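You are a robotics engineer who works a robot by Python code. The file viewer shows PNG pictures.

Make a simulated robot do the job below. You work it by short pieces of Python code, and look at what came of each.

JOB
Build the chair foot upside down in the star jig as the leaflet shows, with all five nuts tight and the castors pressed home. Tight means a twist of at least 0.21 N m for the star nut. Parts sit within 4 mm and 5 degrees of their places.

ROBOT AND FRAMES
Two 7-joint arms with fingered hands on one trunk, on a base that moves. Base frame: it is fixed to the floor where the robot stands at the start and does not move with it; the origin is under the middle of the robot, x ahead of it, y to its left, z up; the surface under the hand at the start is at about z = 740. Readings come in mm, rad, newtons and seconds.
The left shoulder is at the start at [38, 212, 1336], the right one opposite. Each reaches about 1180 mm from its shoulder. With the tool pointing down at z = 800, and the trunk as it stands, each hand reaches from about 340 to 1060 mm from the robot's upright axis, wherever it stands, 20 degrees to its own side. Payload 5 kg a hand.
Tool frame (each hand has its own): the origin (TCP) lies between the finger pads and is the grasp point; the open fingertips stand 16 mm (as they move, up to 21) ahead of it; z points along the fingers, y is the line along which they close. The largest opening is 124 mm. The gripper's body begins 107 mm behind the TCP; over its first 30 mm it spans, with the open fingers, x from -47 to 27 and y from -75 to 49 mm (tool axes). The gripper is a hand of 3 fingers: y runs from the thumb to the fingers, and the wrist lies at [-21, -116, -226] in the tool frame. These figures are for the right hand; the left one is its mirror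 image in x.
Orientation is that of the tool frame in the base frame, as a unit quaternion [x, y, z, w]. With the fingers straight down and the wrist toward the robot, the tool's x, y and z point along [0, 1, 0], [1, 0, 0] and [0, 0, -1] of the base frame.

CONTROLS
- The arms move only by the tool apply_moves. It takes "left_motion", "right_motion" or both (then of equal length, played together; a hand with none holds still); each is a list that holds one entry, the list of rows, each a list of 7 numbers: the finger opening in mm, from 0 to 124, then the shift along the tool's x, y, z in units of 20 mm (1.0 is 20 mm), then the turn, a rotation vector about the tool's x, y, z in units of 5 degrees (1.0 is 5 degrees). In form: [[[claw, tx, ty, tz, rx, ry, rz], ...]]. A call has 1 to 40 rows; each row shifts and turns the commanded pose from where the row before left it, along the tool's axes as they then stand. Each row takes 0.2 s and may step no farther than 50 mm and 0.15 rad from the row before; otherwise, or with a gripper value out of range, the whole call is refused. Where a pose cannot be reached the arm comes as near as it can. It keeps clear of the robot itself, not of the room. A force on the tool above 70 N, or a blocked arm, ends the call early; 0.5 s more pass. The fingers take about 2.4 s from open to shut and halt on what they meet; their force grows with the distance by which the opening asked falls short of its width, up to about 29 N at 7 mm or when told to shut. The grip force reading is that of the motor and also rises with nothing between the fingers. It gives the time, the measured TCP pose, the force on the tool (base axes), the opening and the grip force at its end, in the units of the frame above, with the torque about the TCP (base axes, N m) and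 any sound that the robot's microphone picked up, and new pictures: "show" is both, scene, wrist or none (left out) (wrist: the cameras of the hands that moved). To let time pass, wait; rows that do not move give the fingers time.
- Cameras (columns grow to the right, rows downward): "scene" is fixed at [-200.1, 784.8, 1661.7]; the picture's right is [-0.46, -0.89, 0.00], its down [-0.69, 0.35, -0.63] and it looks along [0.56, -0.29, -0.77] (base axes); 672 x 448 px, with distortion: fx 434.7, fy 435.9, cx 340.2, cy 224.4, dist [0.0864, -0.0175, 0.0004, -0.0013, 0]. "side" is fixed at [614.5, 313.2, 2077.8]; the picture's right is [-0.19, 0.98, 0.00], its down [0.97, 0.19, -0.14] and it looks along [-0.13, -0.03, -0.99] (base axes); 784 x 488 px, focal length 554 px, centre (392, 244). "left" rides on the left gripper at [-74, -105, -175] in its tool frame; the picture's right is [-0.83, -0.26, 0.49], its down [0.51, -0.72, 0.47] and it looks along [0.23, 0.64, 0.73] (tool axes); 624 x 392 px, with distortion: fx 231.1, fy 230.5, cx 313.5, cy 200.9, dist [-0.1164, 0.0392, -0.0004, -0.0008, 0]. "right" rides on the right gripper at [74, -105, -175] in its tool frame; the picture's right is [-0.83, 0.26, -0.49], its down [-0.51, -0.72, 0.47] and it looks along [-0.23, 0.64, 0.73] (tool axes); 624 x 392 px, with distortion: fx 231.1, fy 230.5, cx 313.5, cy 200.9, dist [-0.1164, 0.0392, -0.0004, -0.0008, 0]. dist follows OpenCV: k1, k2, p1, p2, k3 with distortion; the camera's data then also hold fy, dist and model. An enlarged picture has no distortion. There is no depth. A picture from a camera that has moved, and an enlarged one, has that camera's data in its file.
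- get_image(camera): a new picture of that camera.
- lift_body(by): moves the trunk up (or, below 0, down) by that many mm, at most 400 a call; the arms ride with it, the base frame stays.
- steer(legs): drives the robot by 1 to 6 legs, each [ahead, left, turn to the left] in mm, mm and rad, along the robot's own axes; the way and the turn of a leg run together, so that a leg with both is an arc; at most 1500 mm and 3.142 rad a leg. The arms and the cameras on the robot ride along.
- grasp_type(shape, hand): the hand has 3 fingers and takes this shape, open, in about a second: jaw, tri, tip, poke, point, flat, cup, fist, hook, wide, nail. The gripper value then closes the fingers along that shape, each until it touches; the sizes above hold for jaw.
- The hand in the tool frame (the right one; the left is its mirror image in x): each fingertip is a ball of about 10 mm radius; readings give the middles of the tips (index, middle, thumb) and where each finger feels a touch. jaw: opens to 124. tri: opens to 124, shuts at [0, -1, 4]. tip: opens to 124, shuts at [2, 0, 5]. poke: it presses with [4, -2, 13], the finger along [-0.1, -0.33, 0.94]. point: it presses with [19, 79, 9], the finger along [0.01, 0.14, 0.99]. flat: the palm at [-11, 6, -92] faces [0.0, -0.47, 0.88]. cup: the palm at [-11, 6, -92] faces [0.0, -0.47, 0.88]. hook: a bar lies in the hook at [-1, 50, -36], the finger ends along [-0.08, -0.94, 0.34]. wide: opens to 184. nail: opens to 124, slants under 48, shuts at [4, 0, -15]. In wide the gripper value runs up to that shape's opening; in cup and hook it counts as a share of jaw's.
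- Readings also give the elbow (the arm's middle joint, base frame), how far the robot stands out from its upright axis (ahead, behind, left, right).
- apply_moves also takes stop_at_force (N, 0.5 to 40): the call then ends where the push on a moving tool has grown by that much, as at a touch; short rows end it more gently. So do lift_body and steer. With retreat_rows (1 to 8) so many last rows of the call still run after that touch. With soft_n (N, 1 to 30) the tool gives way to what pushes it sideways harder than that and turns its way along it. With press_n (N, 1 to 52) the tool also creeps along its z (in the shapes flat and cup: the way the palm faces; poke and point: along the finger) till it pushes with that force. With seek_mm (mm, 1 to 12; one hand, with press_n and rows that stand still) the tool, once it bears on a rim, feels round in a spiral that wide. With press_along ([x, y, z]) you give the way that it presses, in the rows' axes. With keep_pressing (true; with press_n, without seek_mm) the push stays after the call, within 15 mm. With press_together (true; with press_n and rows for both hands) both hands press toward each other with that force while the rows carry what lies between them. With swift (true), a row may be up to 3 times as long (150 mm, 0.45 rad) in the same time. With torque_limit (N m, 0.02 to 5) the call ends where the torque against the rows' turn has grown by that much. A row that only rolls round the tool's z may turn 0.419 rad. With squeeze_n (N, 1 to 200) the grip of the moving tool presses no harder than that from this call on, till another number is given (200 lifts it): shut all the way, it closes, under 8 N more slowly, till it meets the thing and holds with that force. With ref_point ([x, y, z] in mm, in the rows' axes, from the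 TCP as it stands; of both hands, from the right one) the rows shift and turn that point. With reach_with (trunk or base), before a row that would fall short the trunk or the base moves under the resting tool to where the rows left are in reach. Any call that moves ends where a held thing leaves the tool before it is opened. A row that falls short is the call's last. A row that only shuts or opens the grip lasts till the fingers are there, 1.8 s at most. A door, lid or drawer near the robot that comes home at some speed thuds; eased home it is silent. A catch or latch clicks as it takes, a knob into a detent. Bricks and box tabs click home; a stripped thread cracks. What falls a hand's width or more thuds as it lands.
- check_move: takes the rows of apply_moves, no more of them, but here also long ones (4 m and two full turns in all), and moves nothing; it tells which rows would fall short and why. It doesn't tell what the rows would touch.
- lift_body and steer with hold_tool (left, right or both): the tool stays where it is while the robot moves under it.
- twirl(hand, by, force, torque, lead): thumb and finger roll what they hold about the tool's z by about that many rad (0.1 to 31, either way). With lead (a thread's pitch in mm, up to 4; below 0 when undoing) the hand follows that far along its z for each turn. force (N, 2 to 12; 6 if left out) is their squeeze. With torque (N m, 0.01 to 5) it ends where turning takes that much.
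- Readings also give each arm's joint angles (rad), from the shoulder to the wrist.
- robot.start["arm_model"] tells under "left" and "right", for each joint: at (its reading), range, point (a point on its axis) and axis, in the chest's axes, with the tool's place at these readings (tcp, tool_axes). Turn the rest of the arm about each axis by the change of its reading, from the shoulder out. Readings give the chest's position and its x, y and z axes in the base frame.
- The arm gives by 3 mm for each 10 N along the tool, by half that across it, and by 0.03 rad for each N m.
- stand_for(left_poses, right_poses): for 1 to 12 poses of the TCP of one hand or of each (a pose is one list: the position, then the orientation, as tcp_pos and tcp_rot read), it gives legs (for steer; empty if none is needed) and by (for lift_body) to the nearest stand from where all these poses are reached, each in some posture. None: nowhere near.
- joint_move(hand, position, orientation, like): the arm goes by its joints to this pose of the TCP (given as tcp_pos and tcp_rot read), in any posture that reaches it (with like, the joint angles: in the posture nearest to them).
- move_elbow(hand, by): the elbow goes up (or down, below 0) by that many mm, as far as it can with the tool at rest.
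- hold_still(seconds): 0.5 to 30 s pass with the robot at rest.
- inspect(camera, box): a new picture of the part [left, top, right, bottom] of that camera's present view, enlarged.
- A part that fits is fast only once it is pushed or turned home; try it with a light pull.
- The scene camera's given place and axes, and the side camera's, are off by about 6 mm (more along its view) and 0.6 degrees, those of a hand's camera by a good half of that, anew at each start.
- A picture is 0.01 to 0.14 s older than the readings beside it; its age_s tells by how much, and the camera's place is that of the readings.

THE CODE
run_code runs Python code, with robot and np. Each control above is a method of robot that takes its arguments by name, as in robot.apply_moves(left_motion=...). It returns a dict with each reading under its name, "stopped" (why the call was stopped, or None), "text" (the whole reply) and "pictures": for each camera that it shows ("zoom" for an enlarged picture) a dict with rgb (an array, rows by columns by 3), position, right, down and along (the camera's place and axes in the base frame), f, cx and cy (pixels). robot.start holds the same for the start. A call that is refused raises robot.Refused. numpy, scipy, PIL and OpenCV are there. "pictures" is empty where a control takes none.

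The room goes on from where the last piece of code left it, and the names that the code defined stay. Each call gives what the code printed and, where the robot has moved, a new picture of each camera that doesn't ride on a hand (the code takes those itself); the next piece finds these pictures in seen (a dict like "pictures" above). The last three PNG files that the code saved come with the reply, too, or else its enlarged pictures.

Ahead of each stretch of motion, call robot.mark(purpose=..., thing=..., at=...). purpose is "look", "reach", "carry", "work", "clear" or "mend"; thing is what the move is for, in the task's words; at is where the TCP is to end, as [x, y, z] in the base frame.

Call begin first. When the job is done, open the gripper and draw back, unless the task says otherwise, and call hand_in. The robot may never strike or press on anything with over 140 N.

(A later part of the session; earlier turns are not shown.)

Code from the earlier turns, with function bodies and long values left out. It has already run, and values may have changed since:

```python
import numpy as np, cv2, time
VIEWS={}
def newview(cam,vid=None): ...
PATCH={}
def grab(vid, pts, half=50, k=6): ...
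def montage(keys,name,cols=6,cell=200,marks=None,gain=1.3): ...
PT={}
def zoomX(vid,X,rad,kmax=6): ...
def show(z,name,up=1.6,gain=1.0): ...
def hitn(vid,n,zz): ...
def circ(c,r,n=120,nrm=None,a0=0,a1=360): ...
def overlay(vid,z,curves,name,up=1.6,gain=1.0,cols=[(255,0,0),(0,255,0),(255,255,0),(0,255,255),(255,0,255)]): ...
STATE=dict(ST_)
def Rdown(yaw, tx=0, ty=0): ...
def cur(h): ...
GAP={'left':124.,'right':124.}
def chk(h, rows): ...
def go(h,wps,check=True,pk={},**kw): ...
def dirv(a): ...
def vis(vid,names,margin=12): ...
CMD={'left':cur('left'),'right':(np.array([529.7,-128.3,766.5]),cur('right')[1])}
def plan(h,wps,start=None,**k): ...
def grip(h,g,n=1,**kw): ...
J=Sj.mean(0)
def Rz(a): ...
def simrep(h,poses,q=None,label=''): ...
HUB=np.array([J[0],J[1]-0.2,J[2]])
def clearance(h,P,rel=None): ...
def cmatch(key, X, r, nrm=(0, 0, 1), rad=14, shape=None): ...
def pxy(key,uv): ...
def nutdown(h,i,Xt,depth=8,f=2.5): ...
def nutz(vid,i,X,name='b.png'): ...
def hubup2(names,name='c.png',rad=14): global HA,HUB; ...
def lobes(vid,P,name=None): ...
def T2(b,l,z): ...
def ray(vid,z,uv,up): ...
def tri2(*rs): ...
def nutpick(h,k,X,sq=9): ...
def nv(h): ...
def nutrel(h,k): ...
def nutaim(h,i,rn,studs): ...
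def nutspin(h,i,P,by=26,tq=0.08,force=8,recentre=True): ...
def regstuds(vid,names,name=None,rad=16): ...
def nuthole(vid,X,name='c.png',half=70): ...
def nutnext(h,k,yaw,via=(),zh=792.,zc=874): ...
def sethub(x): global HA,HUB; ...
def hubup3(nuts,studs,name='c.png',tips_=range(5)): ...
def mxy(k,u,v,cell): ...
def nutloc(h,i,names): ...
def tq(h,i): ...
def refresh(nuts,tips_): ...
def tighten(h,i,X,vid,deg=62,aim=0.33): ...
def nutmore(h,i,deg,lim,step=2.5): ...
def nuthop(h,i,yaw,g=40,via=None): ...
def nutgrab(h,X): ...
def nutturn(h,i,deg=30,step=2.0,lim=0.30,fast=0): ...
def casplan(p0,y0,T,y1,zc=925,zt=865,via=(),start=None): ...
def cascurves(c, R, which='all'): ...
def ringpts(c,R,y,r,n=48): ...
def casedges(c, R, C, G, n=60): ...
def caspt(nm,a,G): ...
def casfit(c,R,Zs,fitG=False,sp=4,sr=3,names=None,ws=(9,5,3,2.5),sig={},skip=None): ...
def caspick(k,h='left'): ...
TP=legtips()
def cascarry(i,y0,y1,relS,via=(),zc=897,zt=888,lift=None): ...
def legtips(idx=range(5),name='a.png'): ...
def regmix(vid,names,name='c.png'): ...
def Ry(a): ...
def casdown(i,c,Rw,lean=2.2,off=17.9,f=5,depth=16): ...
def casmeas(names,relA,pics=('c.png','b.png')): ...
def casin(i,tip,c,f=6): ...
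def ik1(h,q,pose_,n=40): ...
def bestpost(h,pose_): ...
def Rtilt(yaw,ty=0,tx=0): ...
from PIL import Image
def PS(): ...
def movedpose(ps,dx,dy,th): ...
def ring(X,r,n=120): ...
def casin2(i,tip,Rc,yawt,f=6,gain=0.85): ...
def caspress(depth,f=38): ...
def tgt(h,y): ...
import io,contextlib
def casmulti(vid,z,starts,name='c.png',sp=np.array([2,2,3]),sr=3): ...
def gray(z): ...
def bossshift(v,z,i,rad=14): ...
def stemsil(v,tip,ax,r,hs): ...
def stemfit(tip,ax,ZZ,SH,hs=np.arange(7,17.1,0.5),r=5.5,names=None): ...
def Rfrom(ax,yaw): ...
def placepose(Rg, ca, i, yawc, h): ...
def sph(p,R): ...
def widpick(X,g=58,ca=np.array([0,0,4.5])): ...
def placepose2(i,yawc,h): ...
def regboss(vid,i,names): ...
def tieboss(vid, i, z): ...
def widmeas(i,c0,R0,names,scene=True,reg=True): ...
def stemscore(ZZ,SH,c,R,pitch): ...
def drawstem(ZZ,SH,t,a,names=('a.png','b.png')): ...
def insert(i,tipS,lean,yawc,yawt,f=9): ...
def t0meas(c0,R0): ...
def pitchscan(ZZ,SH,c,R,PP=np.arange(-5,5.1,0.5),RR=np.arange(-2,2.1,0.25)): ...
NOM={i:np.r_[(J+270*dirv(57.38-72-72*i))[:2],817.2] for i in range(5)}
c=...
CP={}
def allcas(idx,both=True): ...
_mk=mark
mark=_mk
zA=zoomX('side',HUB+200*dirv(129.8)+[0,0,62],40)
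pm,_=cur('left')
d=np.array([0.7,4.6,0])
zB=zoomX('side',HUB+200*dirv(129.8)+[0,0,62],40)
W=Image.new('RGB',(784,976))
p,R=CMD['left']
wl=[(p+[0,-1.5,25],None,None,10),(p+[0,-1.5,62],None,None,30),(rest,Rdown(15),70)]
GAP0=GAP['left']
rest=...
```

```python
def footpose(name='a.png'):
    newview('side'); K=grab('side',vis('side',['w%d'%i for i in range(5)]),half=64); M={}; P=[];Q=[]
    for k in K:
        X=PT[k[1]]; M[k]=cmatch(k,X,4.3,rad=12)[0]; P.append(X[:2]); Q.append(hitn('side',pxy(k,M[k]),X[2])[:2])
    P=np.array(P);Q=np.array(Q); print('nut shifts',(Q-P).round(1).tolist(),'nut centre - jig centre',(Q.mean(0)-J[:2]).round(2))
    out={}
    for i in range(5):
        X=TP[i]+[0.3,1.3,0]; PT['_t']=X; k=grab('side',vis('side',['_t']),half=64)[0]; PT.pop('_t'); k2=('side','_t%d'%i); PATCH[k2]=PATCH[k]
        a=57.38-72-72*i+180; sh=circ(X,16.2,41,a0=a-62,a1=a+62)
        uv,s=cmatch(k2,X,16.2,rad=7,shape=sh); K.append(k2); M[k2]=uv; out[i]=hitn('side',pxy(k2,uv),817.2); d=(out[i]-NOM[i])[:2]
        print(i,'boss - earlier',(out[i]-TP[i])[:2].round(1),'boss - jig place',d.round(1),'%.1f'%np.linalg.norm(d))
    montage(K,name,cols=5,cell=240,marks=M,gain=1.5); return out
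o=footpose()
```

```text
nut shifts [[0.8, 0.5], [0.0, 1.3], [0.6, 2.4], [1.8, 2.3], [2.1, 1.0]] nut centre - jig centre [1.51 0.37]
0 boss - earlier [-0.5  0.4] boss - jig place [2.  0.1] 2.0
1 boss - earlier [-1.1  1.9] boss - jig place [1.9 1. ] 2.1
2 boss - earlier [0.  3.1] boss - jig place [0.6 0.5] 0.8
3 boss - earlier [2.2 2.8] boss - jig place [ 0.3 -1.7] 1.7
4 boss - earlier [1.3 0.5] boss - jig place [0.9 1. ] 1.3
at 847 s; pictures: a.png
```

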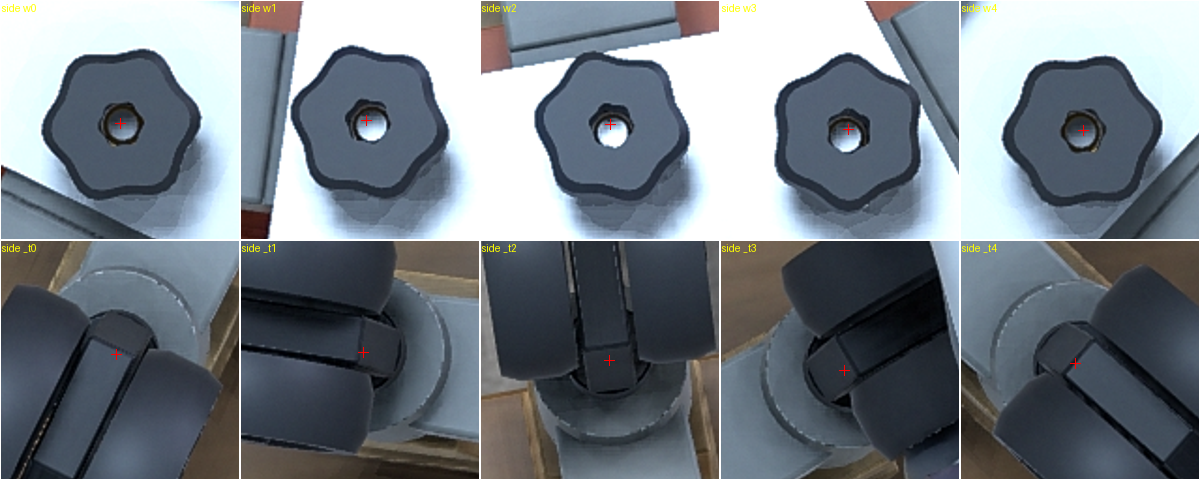

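```python
p,R=CMD['left']; rest=np.array([300,640,985.]); mark('clear','chair foot',rest); r=grip('left',70,1)
wl=[(p+[0,-1.5,25],None,None,10),(p+[0,-1.5,62],None,None,30),(rest,Rdown(25),70)]
if STATE['left_finger_gap']>62 and np.linalg.norm(STATE['left_wrist_force'])<3: r=go('left',wl,pk=dict(v=36,acc=0.25))
o=footpose('d.png')
newview('side'); show(zoomX('side',np.r_[J[:2],800],330),'a.png',1.6,1.5)
newview('scene'); show(zoomX('scene',np.r_[J[:2],800],300),'b.png',1.8,1.4)
vid=nv('left'); Image.fromarray(np.array(VIEWS[vid]['p']['rgb'],np.uint8)).resize((1248,784),Image.LANCZOS).save('c.png')
```

```text
left t 849.4 p [360.6 512.8 859.1] yaw 39.33 z [-0.1   0.05] F [-0.3, 0.5, 0.1] T [0.0, 0.03, -0.01] gap 68.5 grip 0.0 q [ 1.39  1.54 -1.75  2.18  0.43 -1.09  1.78] el [-45.4, 689.2, 1311.5]
  | left_mean force: [0.28, -0.13, -0.03] | right_mean force: [-0.03, -0.02, 0.39] | left joints allow a turn about the tool's z of: [0.873, -1.571]
left t 851.5 p [302.  640.6 986.1] yaw 25.00 z [ 0.1  -0.06] F [0.1, 0.2, -0.3] T [0.01, -0.03, -0.05] gap 68.6 grip 0.1 q [ 1.42  1.94 -1.57  2.15  0.86 -0.71  1.05] el [-210.2, 667.8, 1396.0]
  | left joints allow a turn about the tool's z of: [0.349, -2.094]
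nut shifts [[0.8, 0.5], [0.0, 1.3], [0.6, 2.6], [1.9, 2.3], [2.1, 1.0]] nut centre - jig centre [1.52 0.39]
0 boss - earlier [-0.5  0.4] boss - jig place [2.  0.1] 2.0
1 boss - earlier [-1.2  2. ] boss - jig place [1.8 1.1] 2.1
2 boss - earlier [0.  3.1] boss - jig place [0.6 0.5] 0.8
3 boss - earlier [2.1 2.9] boss - jig place [ 0.2 -1.6] 1.6
4 boss - earlier [1.4 0.5] boss - jig place [1. 1.] 1.4
at 852 s; pictures: scene, side, a.png, b.png, c.png
```

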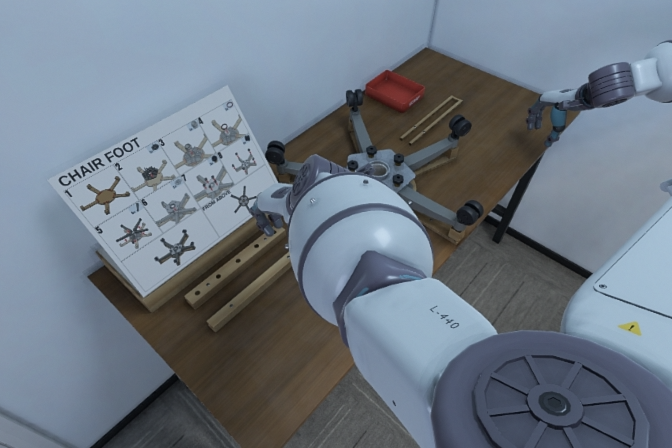

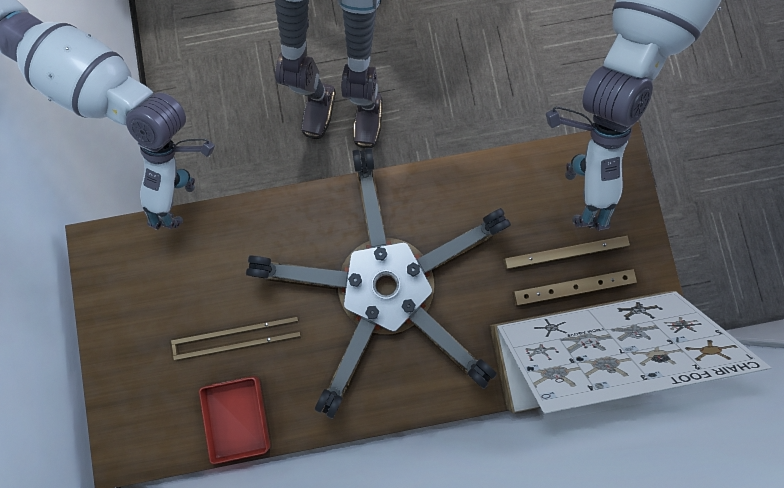

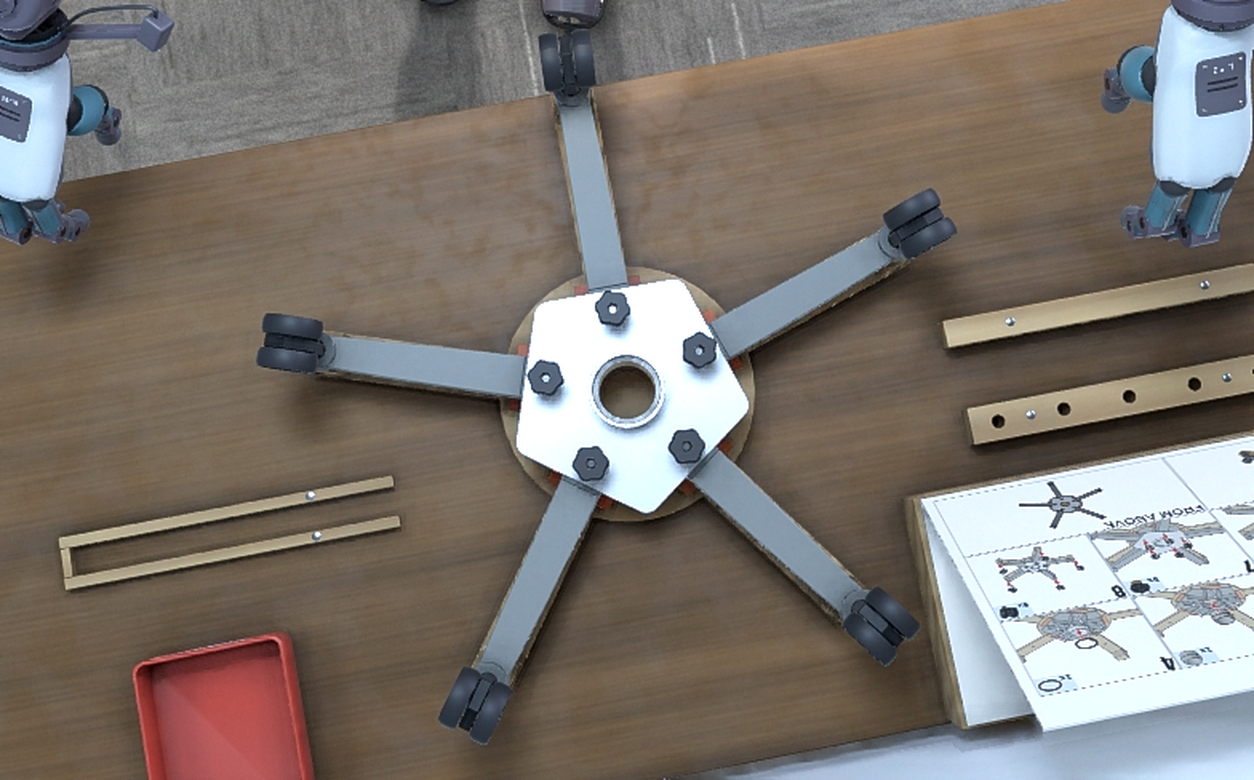

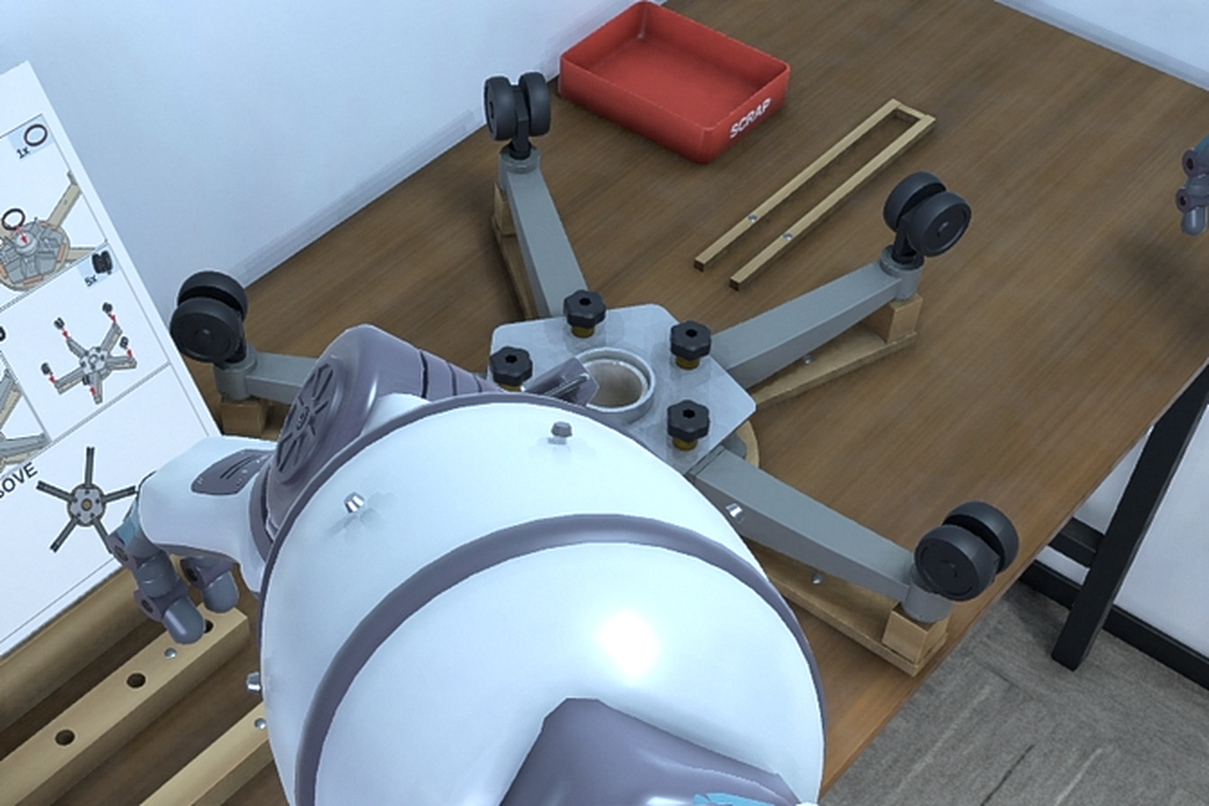

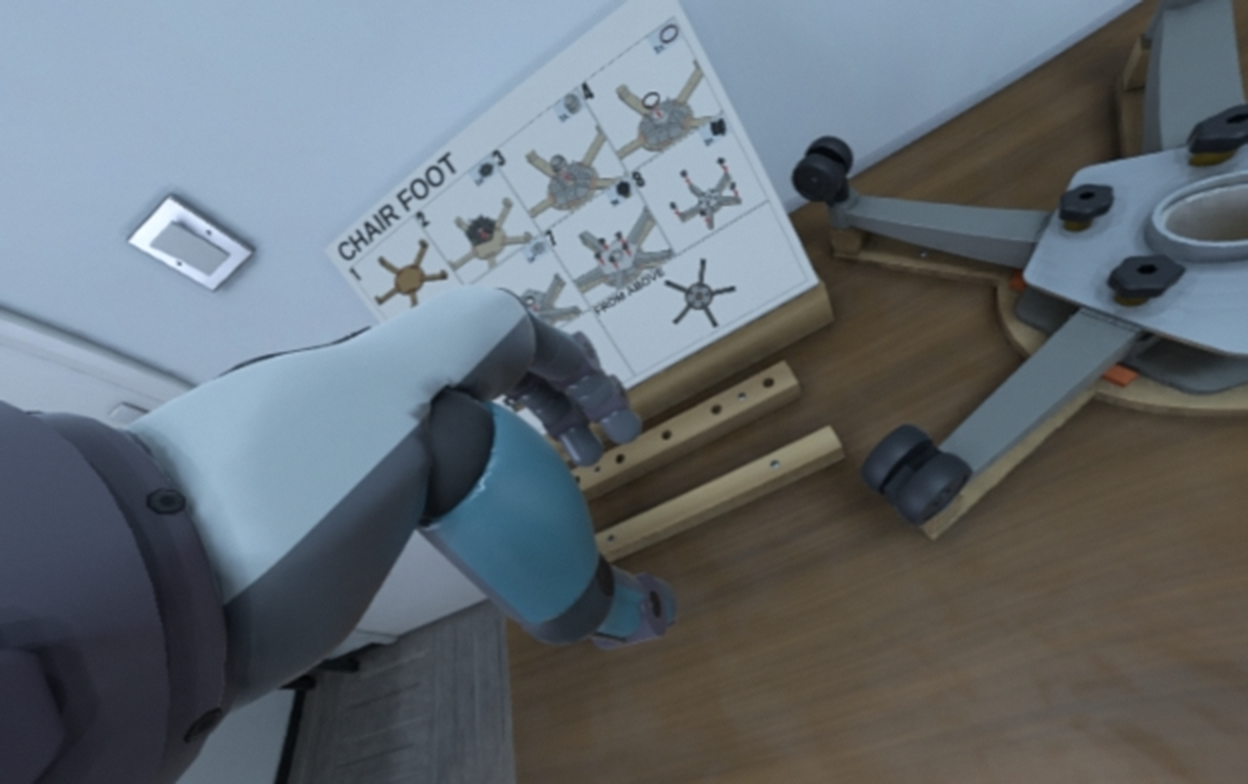

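```python
for i in range(5): yc=57.38-72-72*i+180-(3 if i==2 else 0.4); CP[i]=(o[i]+Rz(yc)@np.array([-14.3,0,36.]),Rz(yc))
_=allcas([0,1,2,4],both=True)
A=np.array(robot.start['pictures']['side']['rgb'],np.uint8); B=np.array(VIEWS['side']['p']['rgb'],np.uint8)
Image.fromarray(np.clip(np.vstack([A,B])*1.3,0,255).astype(np.uint8)).save('a.png')
```

```text
0 301/340 yaw off -0.5 axle over boss 37.0 stem - jig place [1.1 0.3] 1.1
1 340/350 yaw off -0.4 axle over boss 36.4 stem - jig place [1.7 1. ] 2.0
2 337/341 yaw off -3.2 axle over boss 37.1 stem - jig place [0.8 0.6] 1.0
4 310/343 yaw off 0.6 axle over boss 36.4 stem - jig place [1.  0.9] 1.3
at 852 s; pictures: a.png
```

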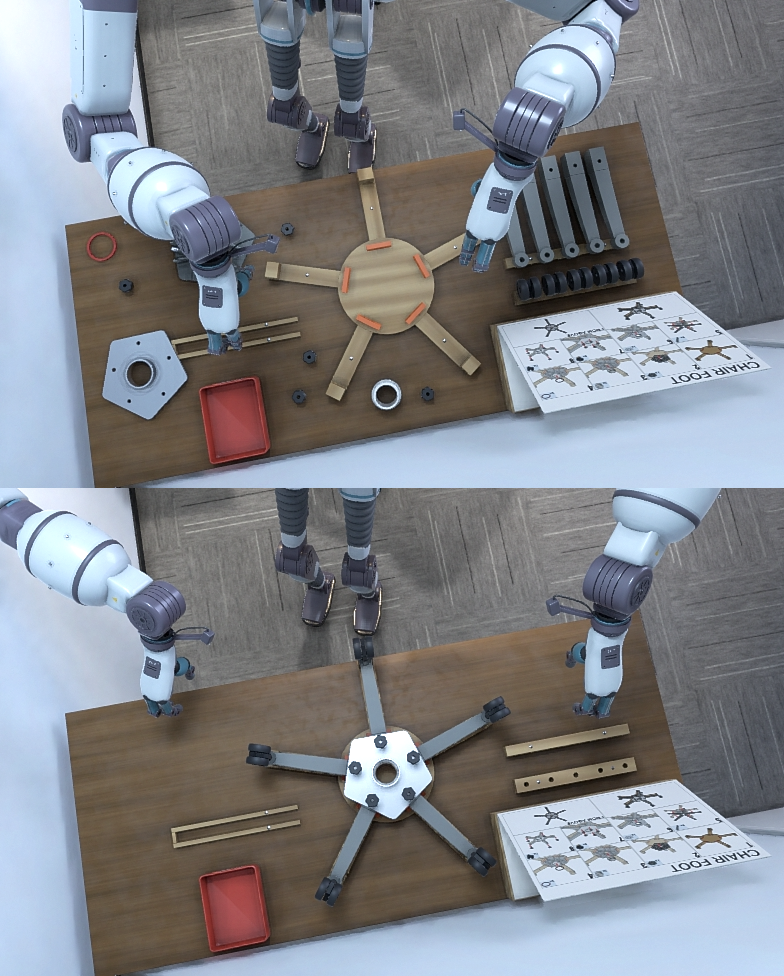

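Request:
hand_in()

```text
Handed in.
```

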